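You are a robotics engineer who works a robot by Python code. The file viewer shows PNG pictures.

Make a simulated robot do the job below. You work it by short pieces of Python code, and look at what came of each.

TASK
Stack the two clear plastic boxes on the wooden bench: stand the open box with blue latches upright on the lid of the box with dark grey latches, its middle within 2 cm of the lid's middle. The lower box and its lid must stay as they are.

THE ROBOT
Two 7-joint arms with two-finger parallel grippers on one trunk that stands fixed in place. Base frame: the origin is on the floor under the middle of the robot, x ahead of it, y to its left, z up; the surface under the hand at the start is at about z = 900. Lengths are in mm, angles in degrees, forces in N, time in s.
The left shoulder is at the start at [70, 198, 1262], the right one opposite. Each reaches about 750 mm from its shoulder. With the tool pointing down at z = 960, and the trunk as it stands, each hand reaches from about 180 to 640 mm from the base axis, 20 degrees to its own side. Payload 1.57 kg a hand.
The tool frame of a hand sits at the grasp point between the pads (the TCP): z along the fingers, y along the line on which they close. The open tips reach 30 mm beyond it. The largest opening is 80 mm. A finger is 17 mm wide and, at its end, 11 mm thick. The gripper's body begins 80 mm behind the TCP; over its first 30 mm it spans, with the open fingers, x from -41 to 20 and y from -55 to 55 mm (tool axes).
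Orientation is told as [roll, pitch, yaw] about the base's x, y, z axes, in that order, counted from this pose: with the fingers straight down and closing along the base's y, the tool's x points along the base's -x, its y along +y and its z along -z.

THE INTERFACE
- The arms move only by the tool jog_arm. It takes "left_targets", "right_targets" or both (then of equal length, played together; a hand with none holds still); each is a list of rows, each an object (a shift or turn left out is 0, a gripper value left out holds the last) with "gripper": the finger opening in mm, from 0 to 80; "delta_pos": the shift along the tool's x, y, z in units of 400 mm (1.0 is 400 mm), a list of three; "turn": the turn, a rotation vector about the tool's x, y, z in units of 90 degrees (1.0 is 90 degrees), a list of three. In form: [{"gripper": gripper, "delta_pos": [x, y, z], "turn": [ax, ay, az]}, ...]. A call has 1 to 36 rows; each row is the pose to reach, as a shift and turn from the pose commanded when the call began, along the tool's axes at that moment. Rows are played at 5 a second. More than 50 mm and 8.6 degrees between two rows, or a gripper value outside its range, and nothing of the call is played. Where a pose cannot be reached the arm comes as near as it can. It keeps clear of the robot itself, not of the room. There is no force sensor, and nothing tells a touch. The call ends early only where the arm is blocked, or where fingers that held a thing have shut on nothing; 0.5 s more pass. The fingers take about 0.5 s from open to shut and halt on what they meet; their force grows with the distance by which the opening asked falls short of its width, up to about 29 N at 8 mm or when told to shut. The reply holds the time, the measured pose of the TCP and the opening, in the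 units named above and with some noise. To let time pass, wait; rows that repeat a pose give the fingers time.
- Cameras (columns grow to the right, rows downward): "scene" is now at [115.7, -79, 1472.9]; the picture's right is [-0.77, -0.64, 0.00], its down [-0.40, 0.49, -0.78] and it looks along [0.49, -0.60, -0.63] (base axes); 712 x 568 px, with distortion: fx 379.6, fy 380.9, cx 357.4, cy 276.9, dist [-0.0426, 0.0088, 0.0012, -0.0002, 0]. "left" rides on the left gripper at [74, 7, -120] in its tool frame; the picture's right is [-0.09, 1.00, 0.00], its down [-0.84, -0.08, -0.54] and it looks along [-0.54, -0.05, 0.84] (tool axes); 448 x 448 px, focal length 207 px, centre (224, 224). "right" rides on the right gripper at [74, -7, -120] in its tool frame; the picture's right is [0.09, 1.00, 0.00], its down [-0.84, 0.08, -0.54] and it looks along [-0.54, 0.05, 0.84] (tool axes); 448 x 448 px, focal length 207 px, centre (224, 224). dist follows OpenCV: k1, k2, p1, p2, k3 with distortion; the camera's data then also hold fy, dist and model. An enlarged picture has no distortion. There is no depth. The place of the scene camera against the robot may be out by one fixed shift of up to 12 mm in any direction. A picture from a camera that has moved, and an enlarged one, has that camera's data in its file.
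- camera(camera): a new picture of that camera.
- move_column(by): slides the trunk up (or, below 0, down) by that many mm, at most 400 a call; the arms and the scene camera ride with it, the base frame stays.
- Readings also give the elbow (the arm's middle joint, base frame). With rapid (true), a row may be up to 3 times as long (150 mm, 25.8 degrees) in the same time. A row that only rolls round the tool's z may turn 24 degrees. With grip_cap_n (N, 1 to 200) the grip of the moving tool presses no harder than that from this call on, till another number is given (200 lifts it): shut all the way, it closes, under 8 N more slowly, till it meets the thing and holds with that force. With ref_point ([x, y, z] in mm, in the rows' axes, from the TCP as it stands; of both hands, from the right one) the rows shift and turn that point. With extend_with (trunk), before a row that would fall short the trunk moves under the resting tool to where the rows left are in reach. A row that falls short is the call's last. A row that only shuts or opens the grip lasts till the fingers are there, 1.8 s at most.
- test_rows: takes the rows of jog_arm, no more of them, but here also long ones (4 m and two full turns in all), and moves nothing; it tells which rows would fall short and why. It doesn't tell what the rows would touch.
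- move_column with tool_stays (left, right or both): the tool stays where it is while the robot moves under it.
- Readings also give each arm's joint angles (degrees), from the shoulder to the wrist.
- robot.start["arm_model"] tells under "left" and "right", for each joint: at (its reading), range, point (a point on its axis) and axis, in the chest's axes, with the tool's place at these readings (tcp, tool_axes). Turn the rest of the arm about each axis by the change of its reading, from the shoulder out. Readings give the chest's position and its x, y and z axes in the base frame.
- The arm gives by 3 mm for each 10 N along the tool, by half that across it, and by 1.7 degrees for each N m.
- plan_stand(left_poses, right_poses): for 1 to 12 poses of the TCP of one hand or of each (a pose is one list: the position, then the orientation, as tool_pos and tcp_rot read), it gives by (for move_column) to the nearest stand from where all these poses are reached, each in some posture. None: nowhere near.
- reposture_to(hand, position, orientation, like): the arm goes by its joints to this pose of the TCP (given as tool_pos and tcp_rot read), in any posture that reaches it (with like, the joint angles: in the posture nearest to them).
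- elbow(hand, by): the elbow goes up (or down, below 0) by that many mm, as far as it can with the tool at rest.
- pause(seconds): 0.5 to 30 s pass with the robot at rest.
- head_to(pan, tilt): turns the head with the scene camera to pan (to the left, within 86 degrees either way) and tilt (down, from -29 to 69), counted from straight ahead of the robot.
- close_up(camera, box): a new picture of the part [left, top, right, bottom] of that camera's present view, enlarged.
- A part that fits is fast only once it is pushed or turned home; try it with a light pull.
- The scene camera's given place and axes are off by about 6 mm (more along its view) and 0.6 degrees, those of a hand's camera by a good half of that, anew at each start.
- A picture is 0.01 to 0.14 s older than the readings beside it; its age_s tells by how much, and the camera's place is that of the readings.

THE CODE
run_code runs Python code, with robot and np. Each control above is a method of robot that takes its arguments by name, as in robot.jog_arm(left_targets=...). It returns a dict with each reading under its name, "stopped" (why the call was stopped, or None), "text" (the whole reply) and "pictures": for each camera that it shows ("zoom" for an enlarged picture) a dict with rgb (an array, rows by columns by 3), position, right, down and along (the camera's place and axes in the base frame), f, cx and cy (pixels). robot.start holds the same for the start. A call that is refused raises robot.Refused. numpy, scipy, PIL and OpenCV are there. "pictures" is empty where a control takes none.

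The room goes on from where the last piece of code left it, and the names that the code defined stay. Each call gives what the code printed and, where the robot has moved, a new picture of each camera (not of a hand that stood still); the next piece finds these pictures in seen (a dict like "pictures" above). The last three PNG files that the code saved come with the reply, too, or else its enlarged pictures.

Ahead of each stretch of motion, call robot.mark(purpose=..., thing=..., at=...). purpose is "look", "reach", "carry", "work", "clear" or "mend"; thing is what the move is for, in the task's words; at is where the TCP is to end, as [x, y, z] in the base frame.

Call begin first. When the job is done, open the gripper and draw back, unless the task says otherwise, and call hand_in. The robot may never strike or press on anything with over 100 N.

Request:
begin()

```text
The code runs in /workdir/runs/start0.
clock: 0.0
left_tool_pos: [385.9, -59.1, 1299.9]
left_tcp_rot: [0.0, 0.1, 0.0]
left_opening: 80.0
left_joint angles: [126.0, 6.2, -80.6, 80.7, 124.7, -106.6, 82.9]
left_elbow: [271.6, 200.3, 1416.8]
right_tool_pos: [280.0, -353.8, 1260.9]
right_tcp_rot: [0.1, 0.1, 0.1]
right_opening: 80.1
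right_joint angles: [43.8, 118.4, -5.2, 125.9, 133.0, -108.0, 30.4]
right_elbow: [11.5, -419.4, 1366.0]
trunk travel left (down, up): [-836.0, 104.0]
chest position: [1.7, -1.4, 1261.7]
chest axes: [[1.0, 0.0002, -0.0017], [-0.0002, 1.0, 0.0014], [0.0017, -0.0014, 1.0]]
head pan, tilt: [-50.6, 38.9]
at 0 s; pictures: scene, right, left
```

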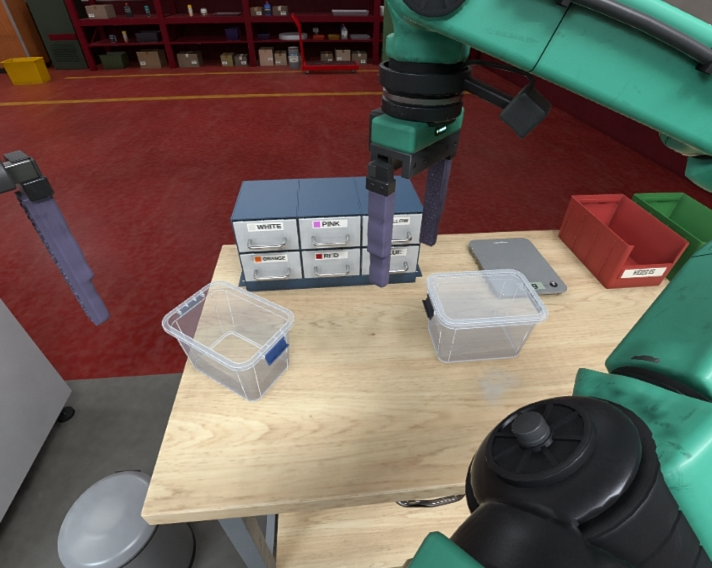

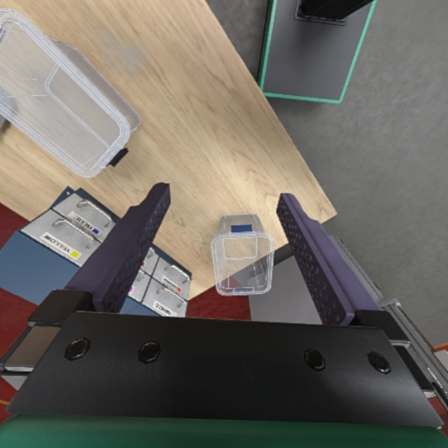

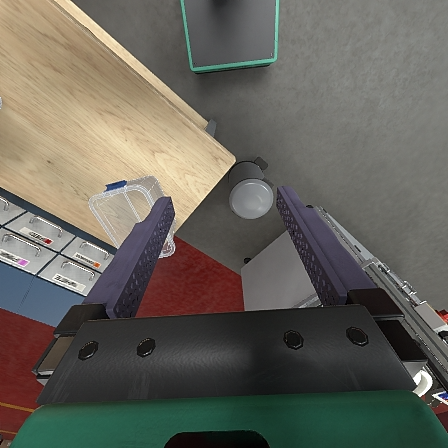

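```python
print(robot.start.keys())
print(robot.start['arm_model'])
for k,p in robot.start['pictures'].items():
    print(k,{a:(b if a!='rgb' else b.shape) for a,b in p.items()})
z1=robot.close_up(camera='scene',box=[150,260,310,420])
z2=robot.close_up(camera='scene',box=[410,245,560,395])
for z in (z1,z2):
    print({a:(b if a!='rgb' else b.shape) for a,b in z['pictures']['zoom'].items()})
```

```text
dict_keys(['stopped', 'text', 'clock', 'left_tool_pos', 'left_tcp_rot', 'left_opening', 'left_joint angles', 'left_elbow', 'right_tool_pos', 'right_tcp_rot', 'right_opening', 'right_joint angles', 'right_elbow', 'trunk travel left (down, up)', 'chest position', 'chest axes', 'head pan, tilt', 'pictures', 'arm_model'])
{'left': {'at': [126.01, 6.22, -80.61, 80.68, 124.68, -106.6, 82.87], 'range': [[-66.0, 170.0], [-23.0, 147.0], [-147.0, 147.0], [2.0, 144.0], [-164.0, 164.0], [-115.0, 115.0], [-172.0, 172.0]], 'point': [[67.8, 135.3, 0.2], [67.8, 200.1, 0.1], [128.0, 208.3, 44.0], [268.2, 200.2, 151.9], [301.3, 120.9, 193.4], [381.6, -56.1, 249.5], [381.7, -56.2, 194.5]], 'axis': [[0.0, -1.0, 0.0014], [-0.5893, 0.0011, 0.8079], [-0.8032, -0.1092, -0.5857], [0.5957, -0.1634, -0.7864], [-0.1204, 0.9499, -0.2885], [-0.992, -0.1263, -0.0017], [-0.0021, 0.0027, 1.0]], 'slides': [False, False, False, False, False, False, False], 'tcp': [382.0, -56.6, 39.5], 'tool_axes': [[-1.0, -0.0022, -0.002], [-0.0022, 1.0, -0.0027], [0.0021, -0.0027, -1.0]]}, 'right': {'at': [43.76, 118.39, -5.15, 125.94, 133.01, -108.01, 30.36], 'range': [[-66.0, 170.0], [-23.0, 147.0], [-147.0, 147.0], [2.0, 144.0], [-164.0, 164.0], [-115.0, 115.0], [-172.0, 172.0]], 'point': [[67.8, -131.8, 0.6], [67.8, -196.6, 0.7], [43.1, -262.5, 26.5], [7.0, -417.4, 104.3], [86.9, -393.9, 150.7], [274.9, -349.9, 211.1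], [275.0, -350.0, 156.1]], 'axis': [[0.0, -1.0, 0.0014], [-0.7211, -0.001, -0.6929], [-0.3295, -0.8792, 0.3441], [-0.5423, 0.4746, 0.6933], [0.8191, 0.4822, 0.3107], [0.5066, -0.8622, 0.0025], [0.0025, -0.0014, -1.0]], 'slides': [False, False, False, False, False, False, False], 'tcp': [275.4, -350.2, 1.1], 'tool_axes': [[-1.0, -0.0014, -0.0025], [-0.0014, 1.0, -0.0014], [0.0025, -0.0014, -1.0]]}}
scene {'position': array([ 115.7,  -79. , 1472.9]), 'right': array([-7.725e-01, -6.350e-01,  4.000e-04]), 'down': array([-0.4001,  0.4863, -0.7768]), 'along': array([ 0.493 , -0.6003, -0.6297]), 'f': 379.6, 'cx': 357.4, 'cy': 276.9, 'fy': 380.9, 'dist': array([-0.0426,  0.0088,  0.0012, -0.0002,  0.    ]), 'model': 'radial', 'age_s': 0.037, 'rgb': (568, 712, 3)}
right {'position': array([ 206.7, -361.9, 1381.2]), 'right': array([-0.0941,  0.9956,  0.001 ]), 'down': array([0.8367, 0.0785, 0.5421]), 'along': array([ 0.5396,  0.0518, -0.8404]), 'f': 206.6, 'cx': 224.0, 'cy': 224.0, 'age_s': 0.037, 'rgb': (448, 448, 3)}
left {'position': array([ 313.9,  -53.4, 1420.5]), 'right': array([0.089 , 0.9961, 0.0011]), 'down': array([ 0.8378, -0.0755,  0.5407]), 'along': array([ 0.5387, -0.0472, -0.8412]), 'f': 206.6, 'cx': 224.0, 'cy': 224.0, 'age_s': 0.037, 'rgb': (448, 448, 3)}
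{'position': array([ 115.7,  -79. , 1472.9]), 'right': array([-7.725e-01, -6.350e-01,  4.000e-04]), 'down': array([-0.4001,  0.4863, -0.7768]), 'along': array([ 0.493 , -0.6003, -0.6297]), 'f': 1338.0, 'cx': 810.9, 'cy': 60.6, 'age_s': 0.037, 'rgb': (571, 712, 3)}
{'position': array([ 115.7,  -79. , 1472.9]), 'right': array([-7.725e-01, -6.350e-01,  4.000e-04]), 'down': array([-0.4001,  0.4863, -0.7768]), 'along': array([ 0.493 , -0.6003, -0.6297]), 'f': 1429.8, 'cx': -130.7, 'cy': 121.6, 'age_s': 0.037, 'rgb': (571, 712, 3)}
at 0 s; pictures: 002_zoom.png, 003_zoom.png
```

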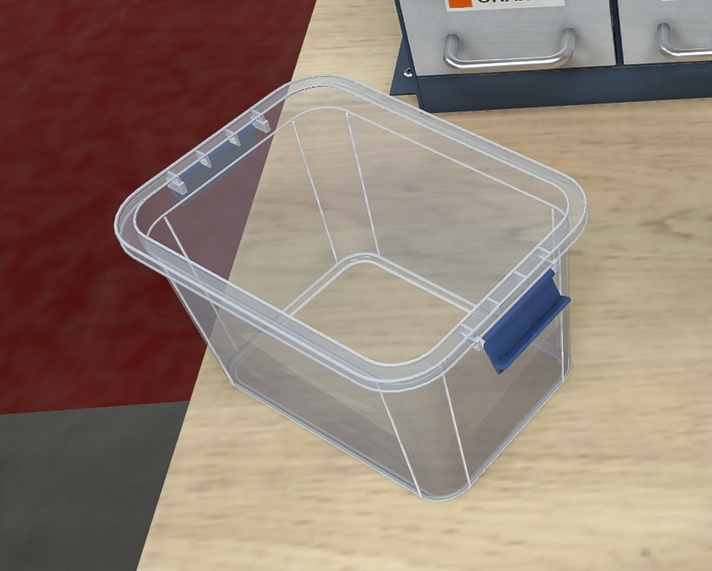

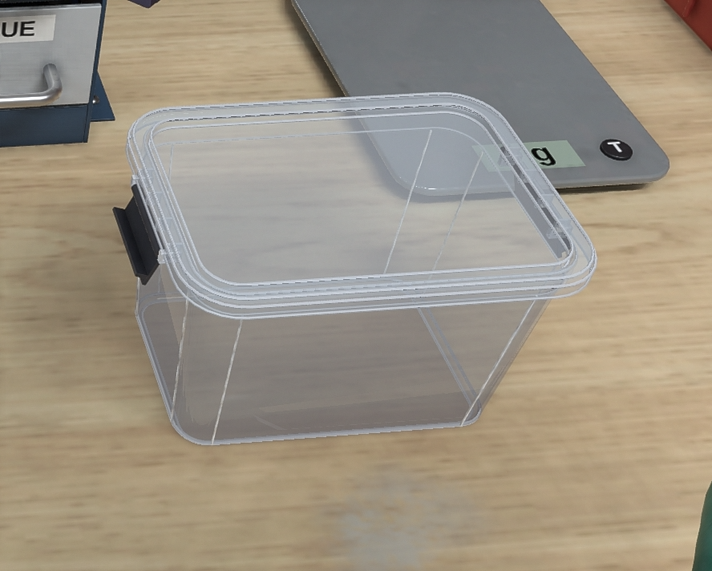

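```python
from PIL import Image
Z={}
Z['sA']=z1['pictures']['zoom']; Z['sB']=z2['pictures']['zoom']
Z['rA']=robot.close_up(camera='right',box=[195,205,295,305])['pictures']['zoom']
Z['rB']=robot.close_up(camera='right',box=[0,0,190,190])['pictures']['zoom']
Z['lA']=robot.close_up(camera='left',box=[80,165,190,275])['pictures']['zoom']
for k in ('rA','rB','lA'):
    print(k,{a:(b if a!='rgb' else b.shape) for a,b in Z[k].items()})
```

```text
rA {'position': array([ 206.7, -361.9, 1381.2]), 'right': array([-0.0941,  0.9956,  0.001 ]), 'down': array([0.8367, 0.0785, 0.5421]), 'along': array([ 0.5396,  0.0518, -0.8404]), 'f': 925.8, 'cx': 129.9, 'cy': 85.1, 'age_s': 0.037, 'rgb': (448, 448, 3)}
rB {'position': array([ 206.7, -361.9, 1381.2]), 'right': array([-0.0941,  0.9956,  0.001 ]), 'down': array([0.8367, 0.0785, 0.5421]), 'along': array([ 0.5396,  0.0518, -0.8404]), 'f': 487.3, 'cx': 528.2, 'cy': 528.2, 'age_s': 0.037, 'rgb': (448, 448, 3)}
lA {'position': array([ 313.9,  -53.4, 1420.5]), 'right': array([0.089 , 0.9961, 0.0011]), 'down': array([ 0.8378, -0.0755,  0.5407]), 'along': array([ 0.5387, -0.0472, -0.8412]), 'f': 841.6, 'cx': 586.5, 'cy': 240.3, 'age_s': 0.037, 'rgb': (448, 448, 3)}
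at 0 s; pictures: 004_zoom.png, 005_zoom.png, 006_zoom.png
```

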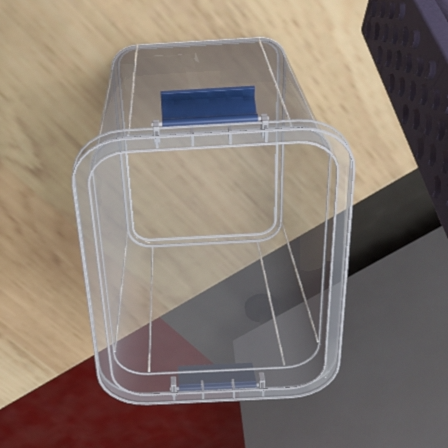

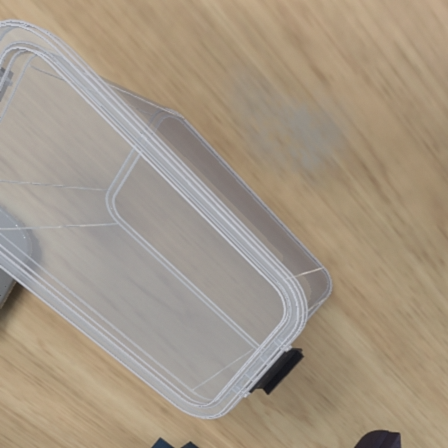

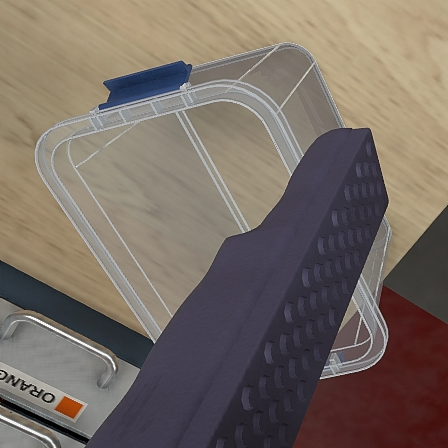

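```python
import cv2
S0=robot.start['pictures']
def ray(p,uv):
    u,v=uv
    if 'dist' in p and p.get('dist') is not None:
        K=np.array([[p['f'],0,p['cx']],[0,p.get('fy',p['f']),p['cy']],[0,0,1]])
        x,y=cv2.undistortPoints(np.array([[[u,v]]],float),K,np.array(p['dist'],float))[0,0]
    else:
        x,y=(u-p['cx'])/p['f'],(v-p['cy'])/p['f']
    d=np.array(p['right'])*x+np.array(p['down'])*y+np.array(p['along'])
    return np.array(p['position'],float),d/np.linalg.norm(d)
def tri(*obs):
    A=np.zeros((3,3));b=np.zeros(3);R=[ray(p,uv) for p,uv in obs]
    for o,d in R:
        M=np.eye(3)-np.outer(d,d);A+=M;b+=M@o
    X=np.linalg.solve(A,b)
    return X.round(1),[round(float(np.linalg.norm(np.cross(X-o,d))),1) for o,d in R]
def onz(p,uv,z):
    o,d=ray(p,uv);return o+d*(z-o[2])/d[2]
def proj(p,X):
    X=np.atleast_2d(X)-np.array(p['position'])
    x=X@p['right']/(X@p['along']);y=X@p['down']/(X@p['along'])
    if p.get('dist') is not None:
        k1,k2,p1,p2,k3=p['dist'];r2=x*x+y*y;g=1+k1*r2+k2*r2*r2+k3*r2**3
        x,y=x*g+2*p1*x*y+p2*(r2+2*x*x),y*g+p1*(r2+2*y*y)+2*p2*x*y
    return np.c_[p['f']*x+p['cx'],p.get('fy',p['f'])*y+p['cy']]
print(tri((Z['rA'],(157,127)),(Z['sA'],(553,262)),(Z['lA'],(96,114))))
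print(tri((Z['rA'],(264,122)),(Z['sA'],(476,341)),(Z['lA'],(187,90))))
print(tri((Z['rA'],(174,384)),(Z['sA'],(262,124))))
print(tri((Z['rA'],(262,380)),(Z['sA'],(178,186))))
print('latch tips',tri((Z['rA'],(161,92)),(Z['sA'],(571,298)),(Z['lA'],(103,82))))
print(tri((Z['rA'],(255,86)),(Z['sA'],(499,373)),(Z['lA'],(182,61))))
print('corner',tri((S0['scene'],(142,515)),(S0['right'],(337,213)),(S0['left'],(236,159))))
print('B latch',tri((Z['rB'],(290,346)),(Z['sB'],(163,257))),tri((Z['rB'],(247,394)),(Z['sB'],(134,181))))
print('B latch tips',tri((Z['rB'],(304,355)),(Z['sB'],(138,277))),tri((Z['rB'],(267,394)),(Z['sB'],(112,208))))
```

```text
(array([ 470.2, -324.8, 1014.5]), [4.4, 2.7, 2.5])
(array([ 461.9, -273.1, 1014.4]), [3.9, 2.5, 2.2])
(array([ 650. , -293.7, 1018.7]), [2.9, 2.9])
(array([ 641.5, -242.4, 1018.9]), [3.0, 3.0])
latch tips (array([ 458.8, -323.5,  999.8]), [4.0, 2.4, 2.2])
(array([ 451.9, -276.9,  998.7]), [4.1, 2.2, 2.0])
corner (array([454.7, -37.4, 907.8]), [4.5, 5.6, 1.9])
B latch (array([ 304.7, -523. , 1017.4]), [3.0, 3.0]) (array([ 344.6, -564. , 1012.9]), [2.7, 2.7])
B latch tips (array([ 314.9, -521.8,  999.1]), [2.7, 2.7]) (array([ 349.8, -556.9,  996.7]), [3.4, 3.4])
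at 0 s; pictures: none, as the robot has not moved
```

```python
Z['sA1']=robot.close_up(camera='scene',box=[220,300,305,385])['pictures']['zoom']
Z['sA2']=robot.close_up(camera='scene',box=[155,275,245,355])['pictures']['zoom']
Z['sB1']=robot.close_up(camera='scene',box=[415,262,495,335])['pictures']['zoom']
for k in ('sA1','sA2','sB1'): print(Z[k]['f'])
```

```text
2534.5
2684.4
2959.4
at 0 s; pictures: 007_zoom.png, 008_zoom.png, 009_zoom.png
```

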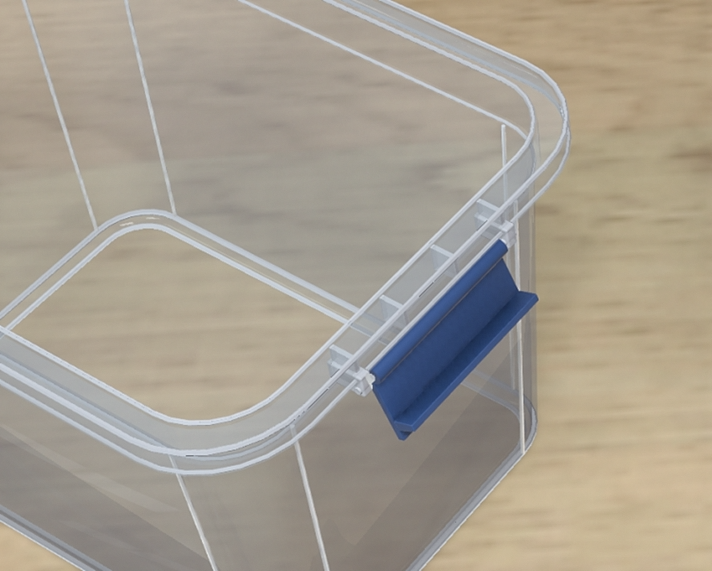

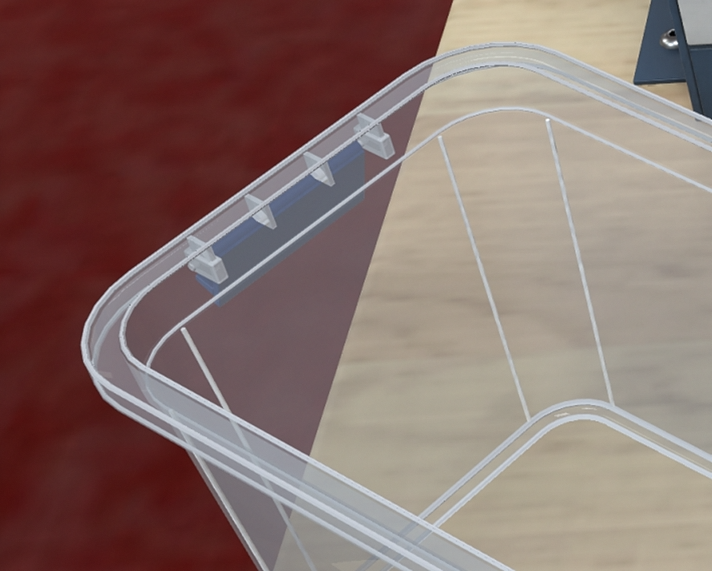

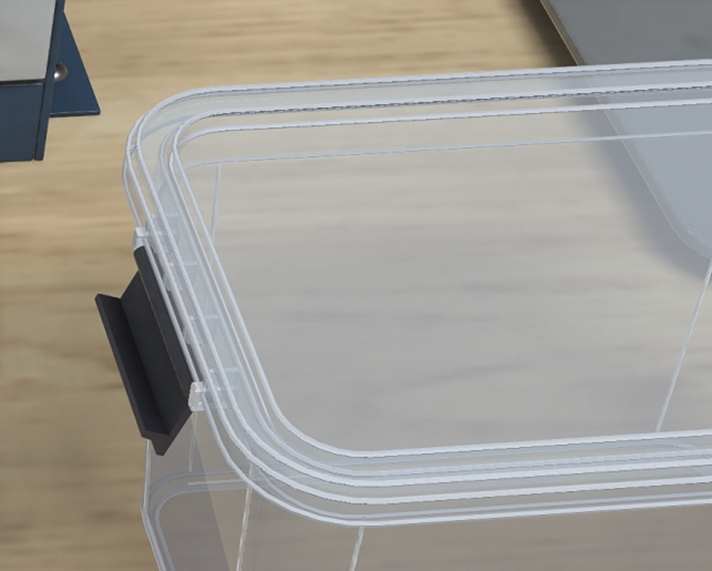

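```python
Z['sC']=robot.close_up(camera='scene',box=[215,165,435,305])['pictures']['zoom']
Z['rC']=robot.close_up(camera='right',box=[0,160,200,330])['pictures']['zoom']
Z['lC']=robot.close_up(camera='left',box=[0,180,130,310])['pictures']['zoom']
```

```text
at 0 s; pictures: 010_zoom.png, 011_zoom.png, 012_zoom.png
```

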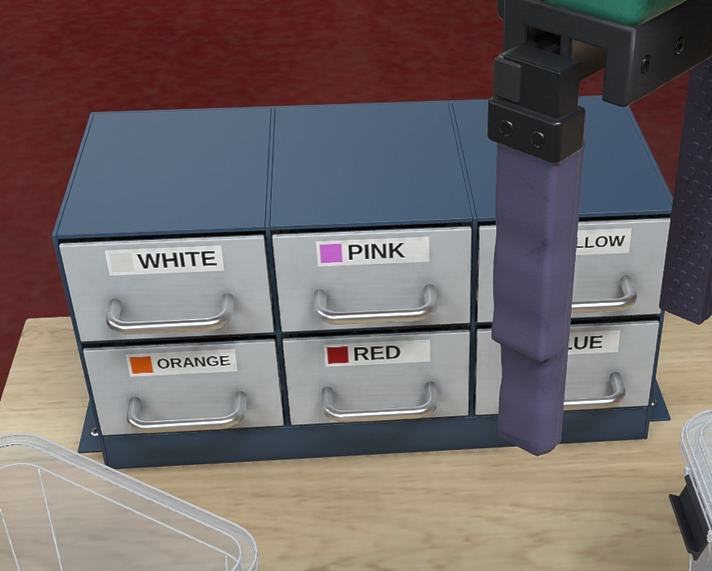

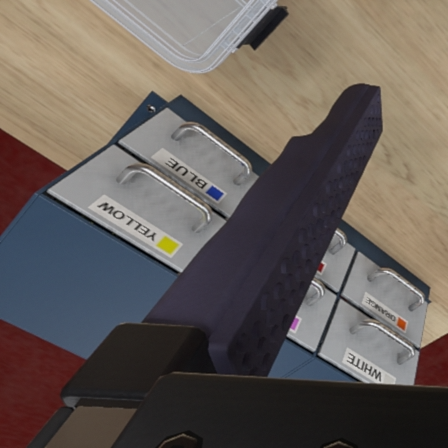

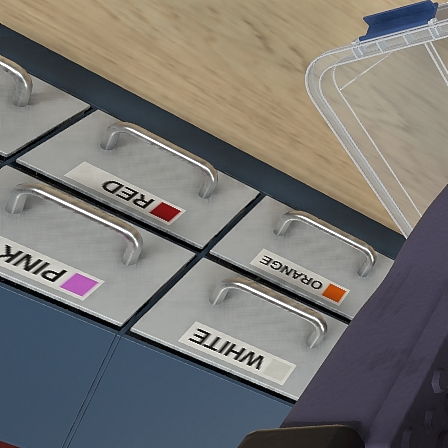

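```python
from scipy.optimize import least_squares
from scipy.spatial.transform import Rotation as Rot
Z['s0']=S0['scene'];Z['r0']=S0['right'];Z['l0']=S0['left']
obs={
'h1':[('rA',(157,125)),('sA1',(508,236)),('lA',(96,112))],
'h2':[('rA',(264,120)),('sA1',(364,384)),('lA',(186,88))],
'h3':[('rA',(174,388)),('sA2',(366,125))],
'h4':[('rA',(262,384)),('sA2',(197,250))],
't1':[('rA',(161,92)),('sA1',(538,297)),('lA',(103,82))],
't2':[('rA',(255,86)),('sA1',(410,431)),('lA',(182,61))],
'corner':[('s0',(141.5,515)),('r0',(337,213)),('l0',(236,159))],
'bh1':[('rB',(289,347)),('sB1',(196,397))],
'bh2':[('rB',(247,394)),('sB1',(140,238))],
'orange':[('sC',(141,364.5)),('rC',(401,324)),('lC',(334,293))],
'red':[('sC',(337,354.5)),('lC',(165,212))],
'pink':[('sC',(331,253.5)),('lC',(80,286))],
'screw':[('sC',(654,403)),('rC',(152,108))],
'plate':[('sC',(670,420)),('rC',(153,91))],
'cabtop':[('sC',(673,214)),('rC',(36,194))],
'cross':[('sC',(279,335)),('rC',(339,295)),('lC',(203,252))],
}
obs.pop('cabtop')
def adj(p,c):
    R=Rot.from_rotvec(np.radians(c[3:])).as_matrix()
    q=dict(p);q['position']=np.array(p['position'])+c[:3]
    for k in('right','down','along'):q[k]=R@np.array(p[k])
    return q
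names=list(obs)
X0=np.array([tri(*[(Z[k],uv) for k,uv in obs[n]])[0] for n in names])
ci={'s':0,'r':1,'l':2}
sig=np.array([[6,6,6,.45,.45,.45],[2,2,2,.25,.25,.25],[2,2,2,.25,.25,.25]])
def res(v):
    C=v[:18].reshape(3,6);X=v[18:].reshape(-1,3);r=list((C/sig).ravel())
    for n,x in zip(names,X):
        for k,uv in obs[n]:
            p=adj(Z[k],C[ci[k[0]]]);s=max(1.0,p['f']*0.0012)
            r+=list((proj(p,x)[0]-uv)/s)
    return np.array(r)
sol=least_squares(res,np.r_[np.zeros(18),X0.ravel()],loss='soft_l1')
C=sol.x[:18].reshape(3,6);print(C.round(2));print(np.abs(res(sol.x)[18:]).round(1))
for n,x in zip(names,sol.x[18:].reshape(-1,3)):print(n,x.round(1))
ZA={k:adj(p,C[ci[k[0]]]) for k,p in Z.items()}
print(tri((ZA['sC'],(673,214)),(ZA['rC'],(36,194))))
print(tri((ZA['sC'],(268,229)),(ZA['lC'],(119,336))))
```

```text
[[ 0.89  4.89  2.33 -0.43  0.56  0.09]
 [ 1.92 -0.51 -0.13  0.18 -0.26 -0.06]
 [-2.21  0.07 -0.11 -0.05  0.08 -0.09]]
[0.3 0.  1.  0.3 0.  0.7 0.  1.  1.1 0.9 0.  0.1 0.1 0.9 0.4 1.3 0.1 0.6
 0.3 0.7 0.  0.2 0.5 0.  0.2 0.1 0.1 0.  0.4 0.3 0.2 0.  0.2 0.2 0.2 0.2
 0.2 0.4 0.1 0.7 0.9 0.3 0.1 0.5 0.5 0.2 0.3 0.7 0.3 0.7 0.2 0.1 0.  0.
 0.  0.  0.  0.3 0.1 0.2 0.5 0.3 0.  0.6 0.1 0.1 0.  0.1 0.2 0.5 0.1 0.4
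 0.3 0.5]
h1 [ 467.7 -323.8 1015.4]
h2 [ 459.2 -272.6 1015.6]
h3 [ 656.4 -292.9 1018.5]
h4 [ 647.9 -241.3 1018.4]
t1 [ 457.  -322.4 1002. ]
t2 [ 449.6 -276.8 1001.7]
corner [453.7 -37.1 909. ]
bh1 [ 306.3 -523.8 1017.8]
bh2 [ 343.5 -560.8 1018.4]
orange [ 684.3 -441.8  998.1]
red [ 592.5 -531.   999.6]
pink [ 594.8 -533.7 1075.3]
screw [ 454.9 -720.4  915.8]
plate [ 438.1 -718.1  909.4]
cross [ 621.6 -507.4 1014.1]
(array([ 453.8, -709.1, 1079.9]), [0.3, 0.3])
(array([ 623.6, -509.3, 1093.3]), [0.8, 0.8])
at 0 s; pictures: none, as the robot has not moved
```

```python
def rect(p,c,ang,z,half=(125,95),s=3.0):
    a=np.radians(ang);u=np.array([np.cos(a),np.sin(a),0]);v=np.array([-np.sin(a),np.cos(a),0])
    W,H=int(2*half[0]*s),int(2*half[1]*s)
    jj,ii=np.meshgrid(np.arange(W),np.arange(H))
    P=np.array([c[0],c[1],z])+((jj.ravel()/s)-half[0])[:,None]*u+(half[1]-ii.ravel()/s)[:,None]*v
    uv=proj(p,P).astype(np.float32)
    im=cv2.remap(np.ascontiguousarray(p['rgb']),uv[:,0].reshape(H,W),uv[:,1].reshape(H,W),cv2.INTER_CUBIC)
    for t in range(-120,121,10):
        L=8 if t%50==0 else 4
        x=int((t+half[0])*s);y=int(half[1]*s);cv2.line(im,(x,y-L),(x,y+L),(255,0,0),1)
        x=int(half[0]*s);y=int((half[1]-t)*s);cv2.line(im,(x-L,y),(x+L,y),(255,0,0),1)
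    return im
cA=(557.8,-282.6);aA=9.4
ims=[rect(ZA[k],cA,aA,1022) for k in('sA','rA','lA')]
ims.append((ims[0]//2+ims[1]//2))
Image.fromarray(np.vstack([np.hstack(ims[:2]),np.hstack(ims[2:])])).save('A_top.png')
ims=[rect(ZA[k],cA,aA,907) for k in('sA','rA','lA')]
ims.append((ims[0]//2+ims[1]//2))
Image.fromarray(np.vstack([np.hstack(ims[:2]),np.hstack(ims[2:])])).save('A_bot.png')
cB=(257.5,-610);aB=45
ims=[rect(ZA[k],cB,aB,1025) for k in('sB','rB')]+[rect(ZA[k],cB,aB,907) for k in('sB','rB')]
Image.fromarray(np.vstack([np.hstack(ims[:2]),np.hstack(ims[2:])])).save('B.png')
```

```text
at 0 s; pictures: A_top.png, A_bot.png, B.png
```

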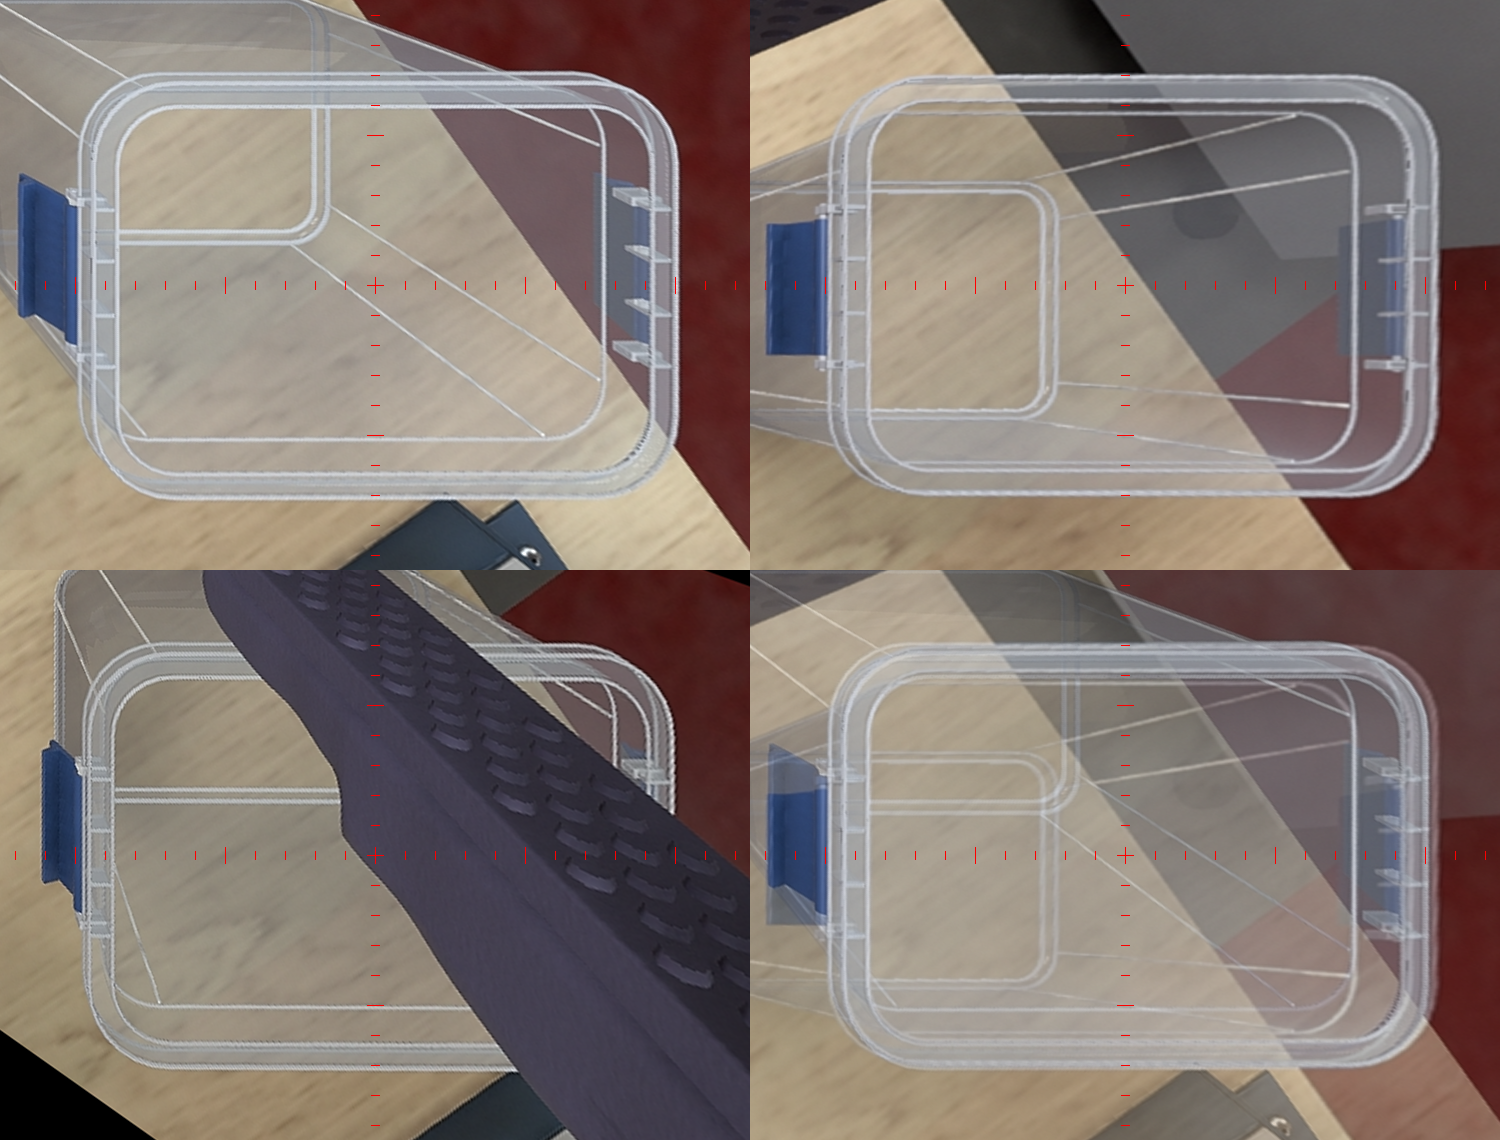

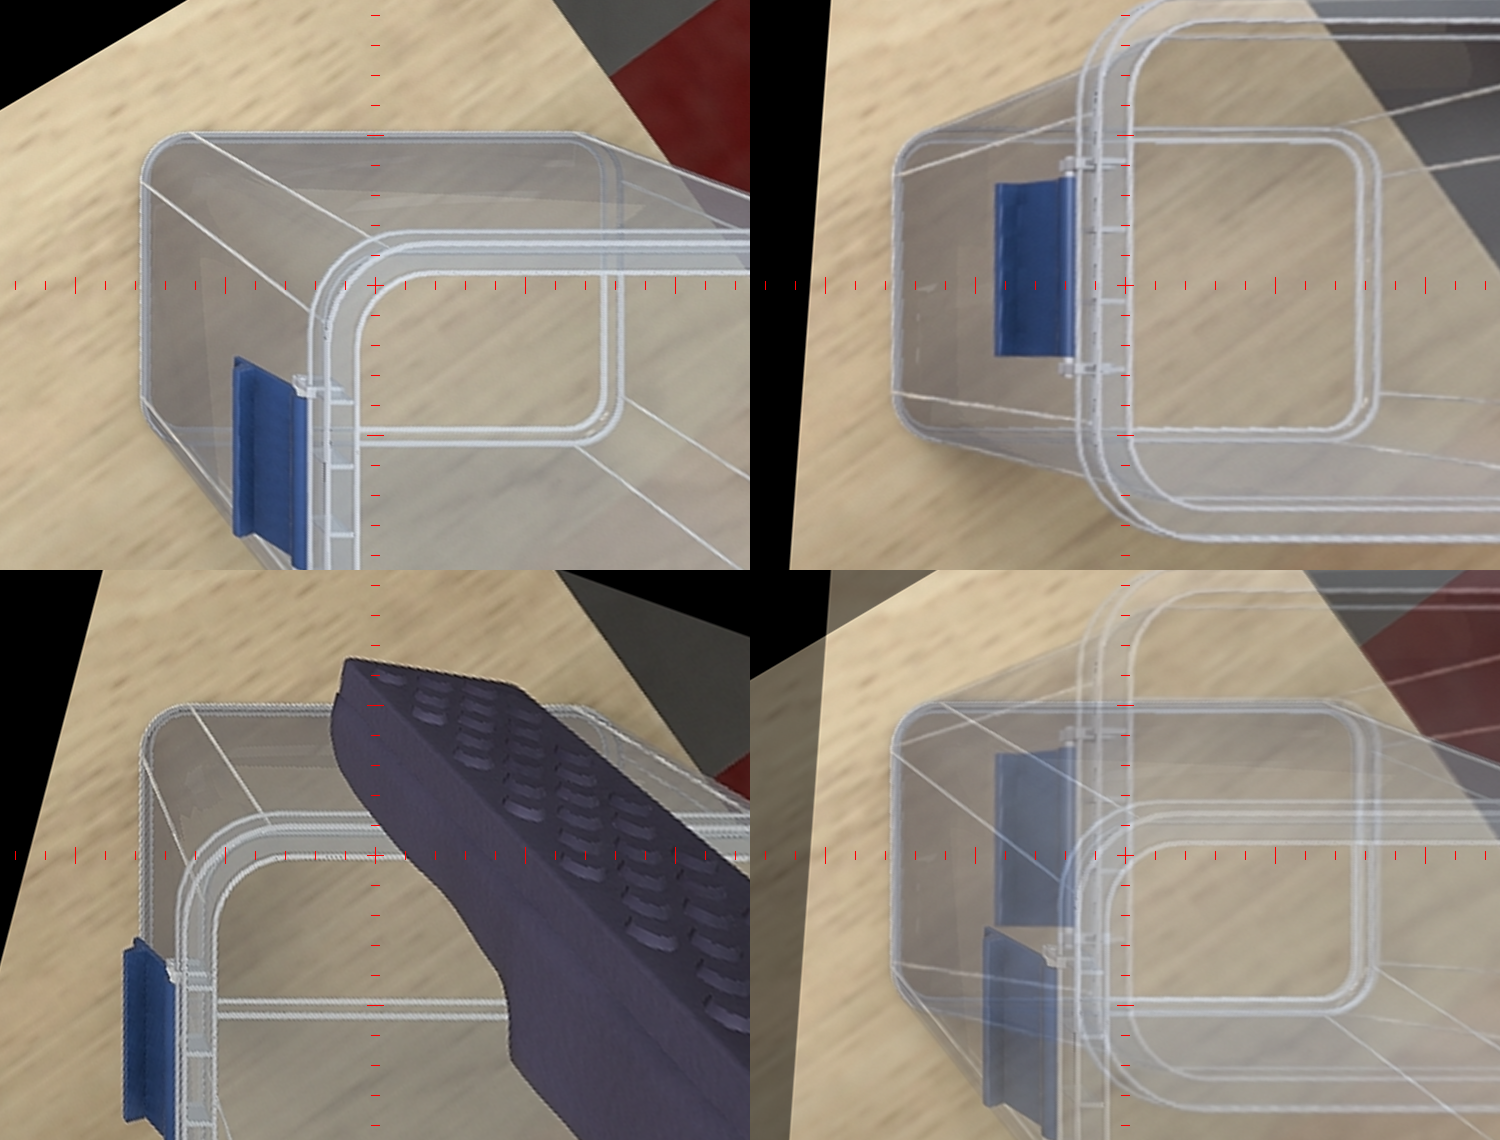

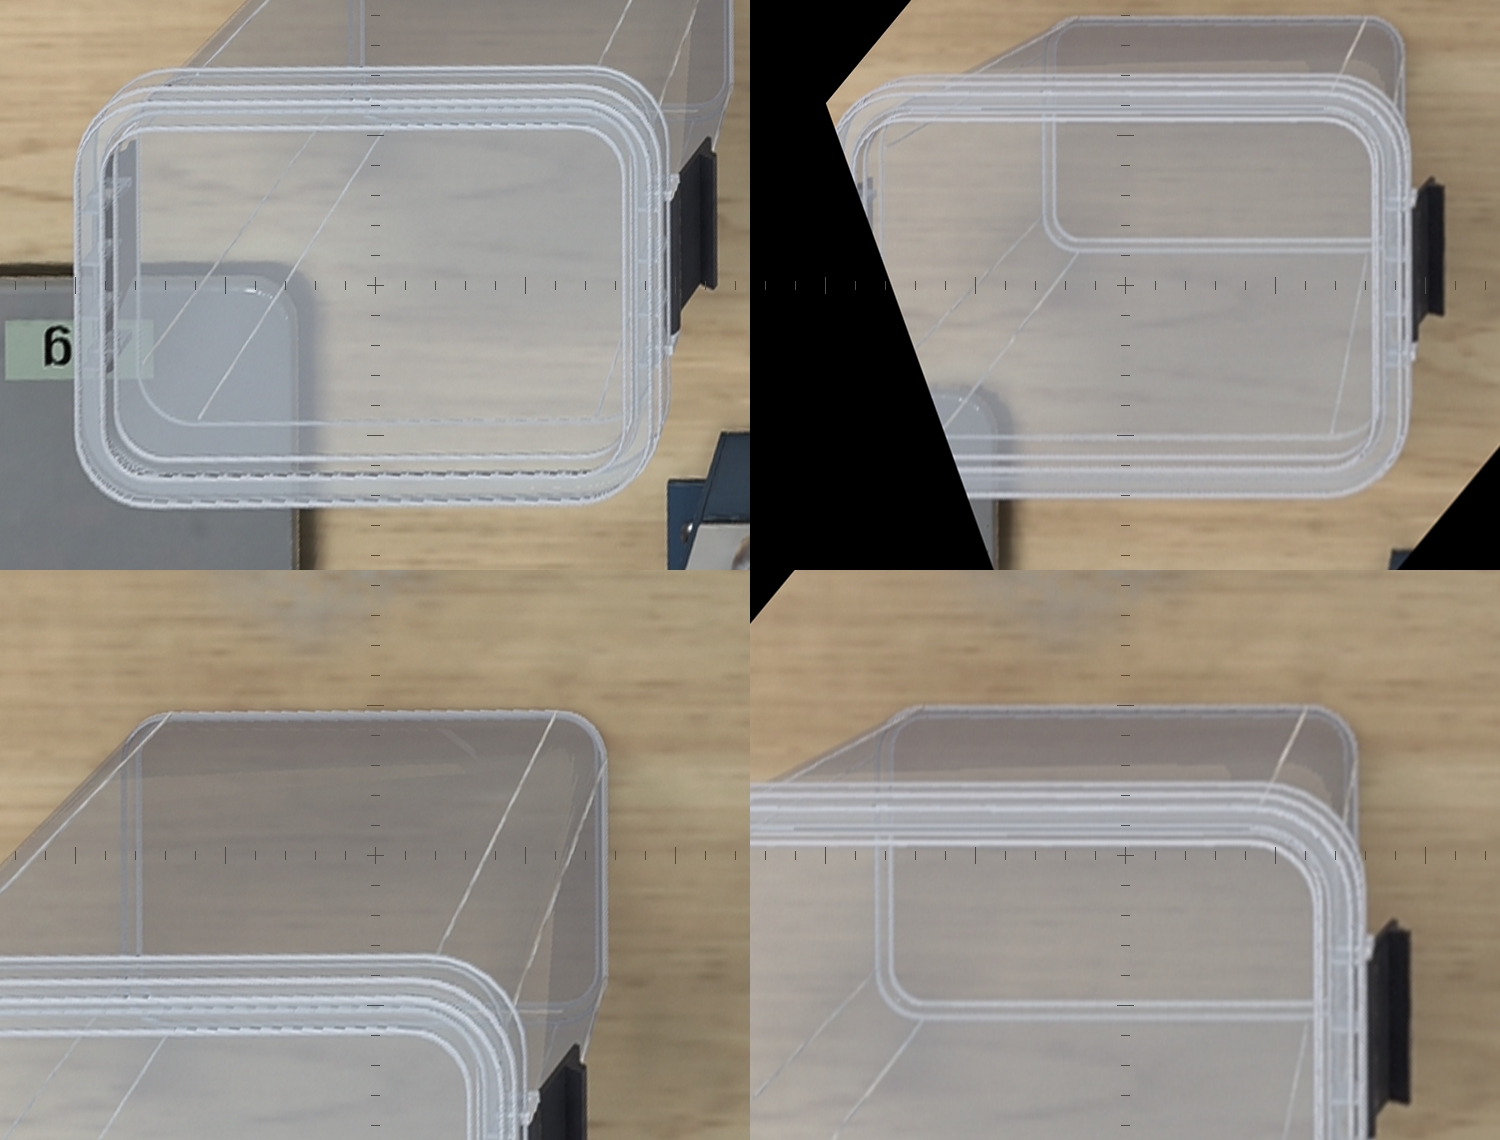

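```python
def unrect(k,c,ang,z,px,half=(125,95),s=3.0):
    a=np.radians(ang);u=np.array([np.cos(a),np.sin(a),0]);v=np.array([-np.sin(a),np.cos(a),0])
    P=np.array([c[0],c[1],z])+(px[0]/s-half[0])*u+(half[1]-px[1]/s)*v
    return (ZA[k],proj(ZA[k],P)[0])
def loc(X,c,ang):
    a=np.radians(ang);d=X[:2]-c
    return np.round([d@[np.cos(a),np.sin(a)],d@[-np.sin(a),np.cos(a)],X[2]],1)
for a,b in [((544,436),(545,461)),((600,380),(598,406)),((600,146),(597,172)),((293,246),(272,418)),((331,208),(310,383))]:
    X,e=tri(unrect('sA',cA,aA,1022,a),unrect('rA',cA,aA,1022,b));print(loc(X,cA,aA),e)
# long lines: v,z from two views
def line_vz(c,ang,z,pairs):
    A=[];B=[]
    for k,row in pairs:
        o=loc(ZA[k]['position'],c,ang);v=95-row/3
        m=(v-o[1])/(z-o[2]);A.append([1,-m]);B.append(v-m*z)
    return np.linalg.lstsq(np.array(A),np.array(B),rcond=None)[0].round(1)
print('outer top -v',line_vz(cA,aA,1022,[('sA',498),('rA',494),('lA',499)]))
print('inner top -v',line_vz(cA,aA,1022,[('sA',473),('rA',470),('lA',474)]))
print('collar bot -v',line_vz(cA,aA,1022,[('sA',439),('rA',462),('lA',437)]))
print('outer top +v',line_vz(cA,aA,1022,[('sA',84),('rA',77),('lA',86)]))
print('inner top +v',line_vz(cA,aA,1022,[('sA',106),('rA',100),('lA',108)]))
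print('skirt bot +v',line_vz(cA,aA,1022,[('sA',73),('rA',79),('lA',75)]))
print('B outer top -v',line_vz(cB,aB,1025,[('sB',503),('rB',495)]))
print('B recess top -v',line_vz(cB,aB,1025,[('sB',476),('rB',470)]))
print('B recess bot -v',line_vz(cB,aB,1025,[('sB',458),('rB',458)]))
print('B recess top +v',line_vz(cB,aB,1025,[('sB',127),('rB',119)]))
print('B skirt bot +v',line_vz(cB,aB,1025,[('sB',68),('rB',76)]))
print(loc(ZA['sB']['position'],cB,aB),loc(ZA['rB']['position'],cB,aB))
def uvw(ang):
    a=np.radians(ang);return np.array([np.cos(a),np.sin(a),0]),np.array([-np.sin(a),np.cos(a),0])
CA=np.array([559.5,-282.3,0]);CB=np.array([256.7,-612.7,0])
for sgn in(1,-1):
    g=CA+sgn*65*uvw(aA)[1]+[0,0,1036];d=CB+sgn*65*uvw(45)[1]+[0,0,1150]
    print(g,d,robot.plan_stand(right_poses=[[*g,0,0,aA],[*(g+[0,0,150]),0,0,aA],[*d,0,0,45],[*(d+[0,0,100]),0,0,45]])['text'])
```

```text
[  69.8  -59.8 1009.7] [0.7, 0.7]
[  89.4  -41.  1008.9] [0.4, 0.4]
[  88.7   39.7 1009.4] [0.3, 0.3]
[ 63.5 -51.2 912.6] [0.5, 0.5]
[ 80.2 -36.  911.9] [0.8, 0.8]
outer top -v [ -69.4 1024.2]
inner top -v [ -61.5 1023.7]
collar bot -v [ -60.3 1009.8]
outer top +v [  68.4 1025.6]
inner top +v [  60.9 1025.2]
skirt bot +v [  69.3 1019.7]
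B outer top -v [ -65.2 1031.1]
B recess top -v [ -58.2 1029.5]
B recess bot -v [ -57.7 1025. ]
B recess top +v [  57.6 1030.2]
B skirt bot +v [  67.6 1019.8]
[ 279.3  478.6 1475.2] [ 140.5  209.6 1381.1]
[ 548.88381245 -218.1728095  1036.        ] [ 210.73805922 -566.73805922 1150.        ] by: 0.0
[ 570.11618755 -346.4271905  1036.        ] [ 302.66194078 -658.66194078 1150.        ] by: None
at 0 s; pictures: scene
```

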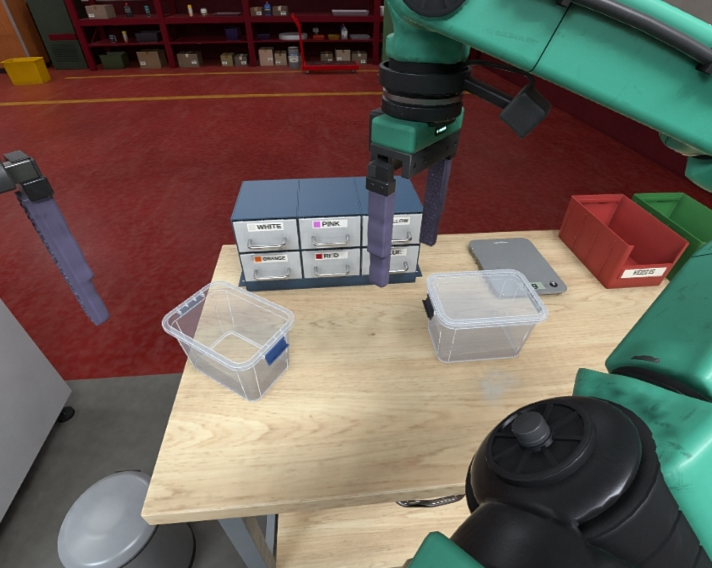

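```python
RH=np.diag([-1.,1,-1])
def Rof(rpy): return Rot.from_euler('xyz',rpy,degrees=True).as_matrix()@RH
def rpyof(R): return Rot.from_matrix(R@RH.T).as_euler('xyz',degrees=True)
cmd={'p':np.array(robot.start['right_tool_pos'],float),'R':Rof(robot.start['right_tcp_rot']),'g':80.}
def mkrows(poses,p0=None,R0=None):
    p0=cmd['p'] if p0 is None else p0;R0=cmd['R'] if R0 is None else R0
    return [{'gripper':float(g),'delta_pos':(R0.T@(p-p0)/400).tolist(),'turn':(Rot.from_matrix(R0.T@R).as_rotvec(degrees=True)/90).tolist()} for p,R,g in poses]
def ease(n):
    t=np.arange(1,n+1)/n;return t*t*(3-2*t)
def slerp(R0,R1,s): return R0@Rot.from_rotvec(Rot.from_matrix(R0.T@R1).as_rotvec()*s).as_matrix()
def bez(P,s):
    P=[np.array(p,float) for p in P]
    while len(P)>1:P=[a*(1-s)+b*s for a,b in zip(P[:-1],P[1:])]
    return P[0]
def curve(P,R0,R1,g0,g1,n):
    ss=np.linspace(0,1,400);Q=np.array([bez(P,s) for s in ss]);L=np.r_[0,np.cumsum(np.linalg.norm(np.diff(Q,axis=0),axis=1))]
    return [(bez(P,np.interp(e*L[-1],L,ss)),slerp(R0,R1,e),g0+(g1-g0)*e) for e in ease(n)]
def play(poses,**kw):
    r=robot.jog_arm(right_targets=mkrows(poses),**kw)
    cmd['p'],cmd['R'],cmd['g']=poses[-1]
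    print(r['text']);return r
CA=np.array([559.1,-282.4,0]);CB=np.array([256.9,-611.1,0])
uA,vA=uvw(aA);uB,vB=uvw(45)
G=CA+64.5*vA+[0,0,1021];RG=Rof([-5,0,aA])
PRE=G-RG[:,2]*75
path1=curve([cmd['p'],PRE+[-70,-30,110],PRE-RG[:,2]*50,PRE],cmd['R'],RG,80,44,12)
D=CB+64.5*vB+[0,0,1021+117];RD=Rof([-5,0,45])
full=path1+[(G,RG,44),(G+[0,0,60],RG,0),(G+[-30,-30,150],RG,0),((G+D)/2+[0,0,110],slerp(RG,RD,.5),0),(D+[0,0,35],RD,0),(D,RD,0),(D+[0,0,100],RD,40)]
print([round(float(np.linalg.norm(b[0]-a[0]))) for a,b in zip(path1[:-1],path1[1:])])
print(robot.test_rows(right_targets=mkrows(full))['text'])
```

```text
[20, 30, 37, 42, 45, 45, 42, 37, 30, 20, 7]
right hand would fall short: row 13, 17, 19 (row 13: joint 1, 2 at its end (1 is at the shoulder); short by 29.0 mm and 0.0 degrees; another posture of the arm reaches the last pose; with extend_with the robot looks for a place from which the rows are in reach)
at 0 s; pictures: scene
```

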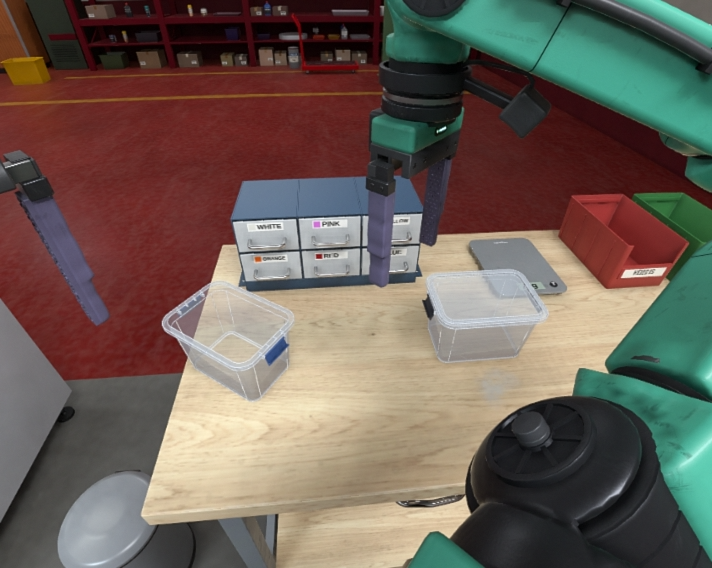

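```python
AM=robot.start['arm_model']
chestP=np.array(robot.start['chest position']);chestR=np.array(robot.start['chest axes']).T
def fk(q,hand='right',dz=0,pts=False):
    m=AM[hand];R=np.eye(3);t=np.zeros(3);PP=[]
    for i in range(7):
        p=np.array(m['point'][i]);a=np.array(m['axis'][i]);a=a/np.linalg.norm(a)
        PP.append(chestR@(R@p+t)+chestP+[0,0,dz])
        Ri=Rot.from_rotvec(a*np.radians(q[i]-m['at'][i])).as_matrix()
        t=R@(p-Ri@p)+t;R=R@Ri
    P=chestR@(R@np.array(m['tcp'])+t)+chestP+[0,0,dz];RR=chestR@R@np.array(m['tool_axes']).T
    return (P,RR,np.array(PP)) if pts else (P,RR)
rng=np.array(AM['right']['range']);q0=np.array(AM['right']['at'])
print(fk(q0))
def ik(p,R,qi,dz=0,w=0.02,ref=None):
    ref=qi if ref is None else ref
    def f(q):
        P,RR=fk(q,dz=dz);return np.r_[P-p,3*Rot.from_matrix(RR@R.T).as_rotvec(degrees=True),w*(q-ref)]
    s=least_squares(f,np.clip(qi,rng[:,0]+.01,rng[:,1]-.01),bounds=(rng[:,0],rng[:,1]))
    return s.x,np.linalg.norm(s.fun[:6])
def ikm(p,R,qi,dz=0):
    mid=rng.mean(1);hw=(rng[:,1]-rng[:,0])/2
    def f(q):
        P,RR=fk(q,dz=dz);return np.r_[P-p,3*Rot.from_matrix(RR@R.T).as_rotvec(degrees=True),5*((q-mid)/hw)**4]
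    s=least_squares(f,np.clip(qi,rng[:,0]+.01,rng[:,1]-.01),bounds=(rng[:,0],rng[:,1]),max_nfev=60)
    return s.x,np.linalg.norm(s.fun[:6])
keys=[('PRE',PRE,RG),('G',G,RG),('up',G+[-30,-30,150],RG),('mid',(G+D)/2+[0,0,100],slerp(RG,RD,.5)),('preD',D+[0,0,35],RD),('D',D,RD),('out',D+[0,0,70],RD)]
for dz in (0,60,100):
    print('dz',dz);q=np.array([100,30,-80,70,130,-100,0.])
    for n,p,R in keys:
        q,e=ikm(p,R,q,dz);print(n,q.round(0),round(e,1),fk(q,dz=dz,pts=True)[2][3].round(0))
```

```text
(array([ 277.17191, -351.54646, 1261.84154]), array([[-1.00000397e+00, -1.60238000e-03,  8.00280000e-04],
       [-1.59650000e-03,  1.00000168e+00,  5.00000000e-07],
       [-8.01960000e-04,  2.38000000e-06, -1.00000621e+00]]))
dz 0
PRE [ 105.   37. -104.   82.   98.  -89.   34.] 0.1 [ 279. -328. 1311.]
G [  92.   39. -100.   83.   88.  -85.   34.] 0.0 [ 281. -333. 1265.]
up [ 119.   44. -109.   88.  106.  -96.   31.] 0.1 [ 246. -353. 1351.]
mid [ 111.   88.  -87.  118.   97. -111.    3.] 0.2 [ 105. -446. 1277.]
preD [ 64. 131. -56. 111. 108. -92. -59.] 0.1 [ -55. -403. 1339.]
D [ 68. 130. -64. 113. 104. -88. -58.] 0.1 [ -59. -405. 1326.]
out [ 59. 131. -48. 107. 112. -96. -61.] 0.1 [ -49. -400. 1354.]
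dz 60
PRE [  95.   38. -101.   83.   91.  -86.   35.] 0.0 [ 282. -332. 1335.]
G [ 81.  37. -95.  79.  81. -81.  34.] 0.0 [ 282. -327. 1286.]
up [ 109.   48. -106.   93.   99.  -91.   34.] 0.1 [ 250. -364. 1377.]
mid [  9. 114.  -7. 122. 107. -80.   0.] 0.0 [  81. -427. 1425.]
preD [ 70. 130. -70. 115. 101. -85. -58.] 0.1 [ -60. -406. 1379.]
D [ 71. 130. -77. 116.  97. -79. -57.] 0.1 [ -60. -407. 1374.]
out [ 67. 130. -62. 113. 105. -89. -59.] 0.1 [ -58. -404. 1389.]
dz 100
PRE [ 88.  38. -98.  82.  85. -83.  35.] 0.0 [ 283. -330. 1349.]
G [ 74.  35. -92.  74.  76. -79.  33.] 0.0 [ 281. -318. 1300.]
up [ 102.   49. -103.   94.   93.  -88.   35.] 0.0 [ 252. -368. 1394.]
mid [  7. 112. -12. 124. 101. -75.   2.] 0.0 [  86. -432. 1452.]
preD [ 71. 130. -78. 116.  97. -78. -57.] 0.1 [ -59. -407. 1414.]
D [ 67. 129. -83. 116.  95. -70. -57.] 0.1 [ -53. -410. 1418.]
out [ 70. 130. -71. 115. 100. -84. -58.] 0.1 [ -60. -406. 1418.]
at 0 s; pictures: none, as the robot has not moved
```

```python
qPRE,e=ikm(PRE,RG,np.array([105,37,-104,82,98,-89,34.]))
LP=fk(np.array(AM['left']['at']),'left',pts=True);Lpts=np.vstack([LP[2][3:],LP[0]])
def dens(P): return np.vstack([np.linspace(a,b,10) for a,b in zip(P[:-1],P[1:])])
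for s in np.linspace(0,1,11):
    P,R,PP=fk(q0+(qPRE-q0)*s,pts=True)
    d=np.linalg.norm(dens(np.vstack([PP[3:],P]))[:,None]-dens(Lpts)[None],axis=2).min()
    print(round(s,1),P.round(0),rpyof(R).round(0),PP[3].round(0),round(d))
```

```text
0.0 [ 277. -352. 1262.] [ 0. -0.  0.] [   9. -419. 1365.] 312
0.1 [ 303. -357. 1242.] [ 9. -2. -2.] [  26. -435. 1334.] 316
0.2 [ 332. -355. 1218.] [16. -2. -3.] [  49. -445. 1306.] 313
0.3 [ 364. -344. 1193.] [22. -1. -3.] [  79. -448. 1283.] 306
0.4 [ 395. -325. 1169.] [25. -0. -2.] [ 111. -446. 1267.] 298
0.5 [ 424. -300. 1146.] [26.  1. -0.] [ 146. -437. 1257.] 288
0.6 [ 451. -272. 1125.] [24.  3.  2.] [ 180. -424. 1256.] 276
0.7 [ 476. -246. 1108.] [20.  3.  4.] [ 212. -405. 1261.] 263
0.8 [ 498. -226. 1096.] [14.  3.  6.] [ 240. -383. 1273.] 247
0.9 [ 522. -215. 1090.] [5. 2. 8.] [ 262. -357. 1290.] 221
1.0 [ 547. -212. 1096.] [-5. -0.  9.] [ 279. -328. 1311.] 194
at 0 s; pictures: none, as the robot has not moved
```

```python
PRE=G-RG[:,2]*88
qPRE,e=ikm(PRE,RG,qPRE);print(qPRE.round(0),e)
robot.mark(purpose='reach',thing='open box with blue latches',at=G.round(1).tolist())
r=robot.reposture_to(hand='right',position=PRE.tolist(),orientation=[-5,0,aA],like=qPRE.tolist())
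print(r['text'])
cmd.update(p=PRE.copy(),R=RG.copy())
full=[(G,RG,44),(G+[0,0,60],RG,0),(G+[-30,-30,150],RG,0),((G+D)/2+[0,0,100],slerp(RG,RD,.5),0),(D+[0,0,35],RD,0),(D,RD,0),(D+[0,0,80],RD,40)]
print(robot.test_rows(right_targets=mkrows(full))['text'])
```

```text
[ 107.   37. -105.   82.  100.  -90.   34.] 0.05590012722329919
clock: 3.3
left_tool_pos: [388.0, -59.2, 1299.5]
left_tcp_rot: [0.0, 0.1, 0.0]
left_opening: 80.0
left_joint angles: [126.7, 6.2, -81.2, 80.7, 125.4, -106.3, 82.8]
left_elbow: [267.9, 197.7, 1416.2]
right_tool_pos: [547.9, -210.1, 1108.5]
right_tcp_rot: [-4.8, 0.1, 9.6]
right_opening: 80.1
right_joint angles: [104.8, 38.1, -101.0, 83.5, 97.7, -92.4, 34.6]
right_elbow: [278.5, -329.6, 1313.3]
trunk travel left (down, up): [-836.0, 104.0]
chest position: [4.5, -0.8, 1262.1]
chest axes: [[1.0, 0.0, -0.0031], [0.0, 1.0, 0.0007], [0.0031, -0.0007, 1.0]]
head pan, tilt: [-50.6, 38.9]
every row is in reach
at 3 s; pictures: scene, right
```

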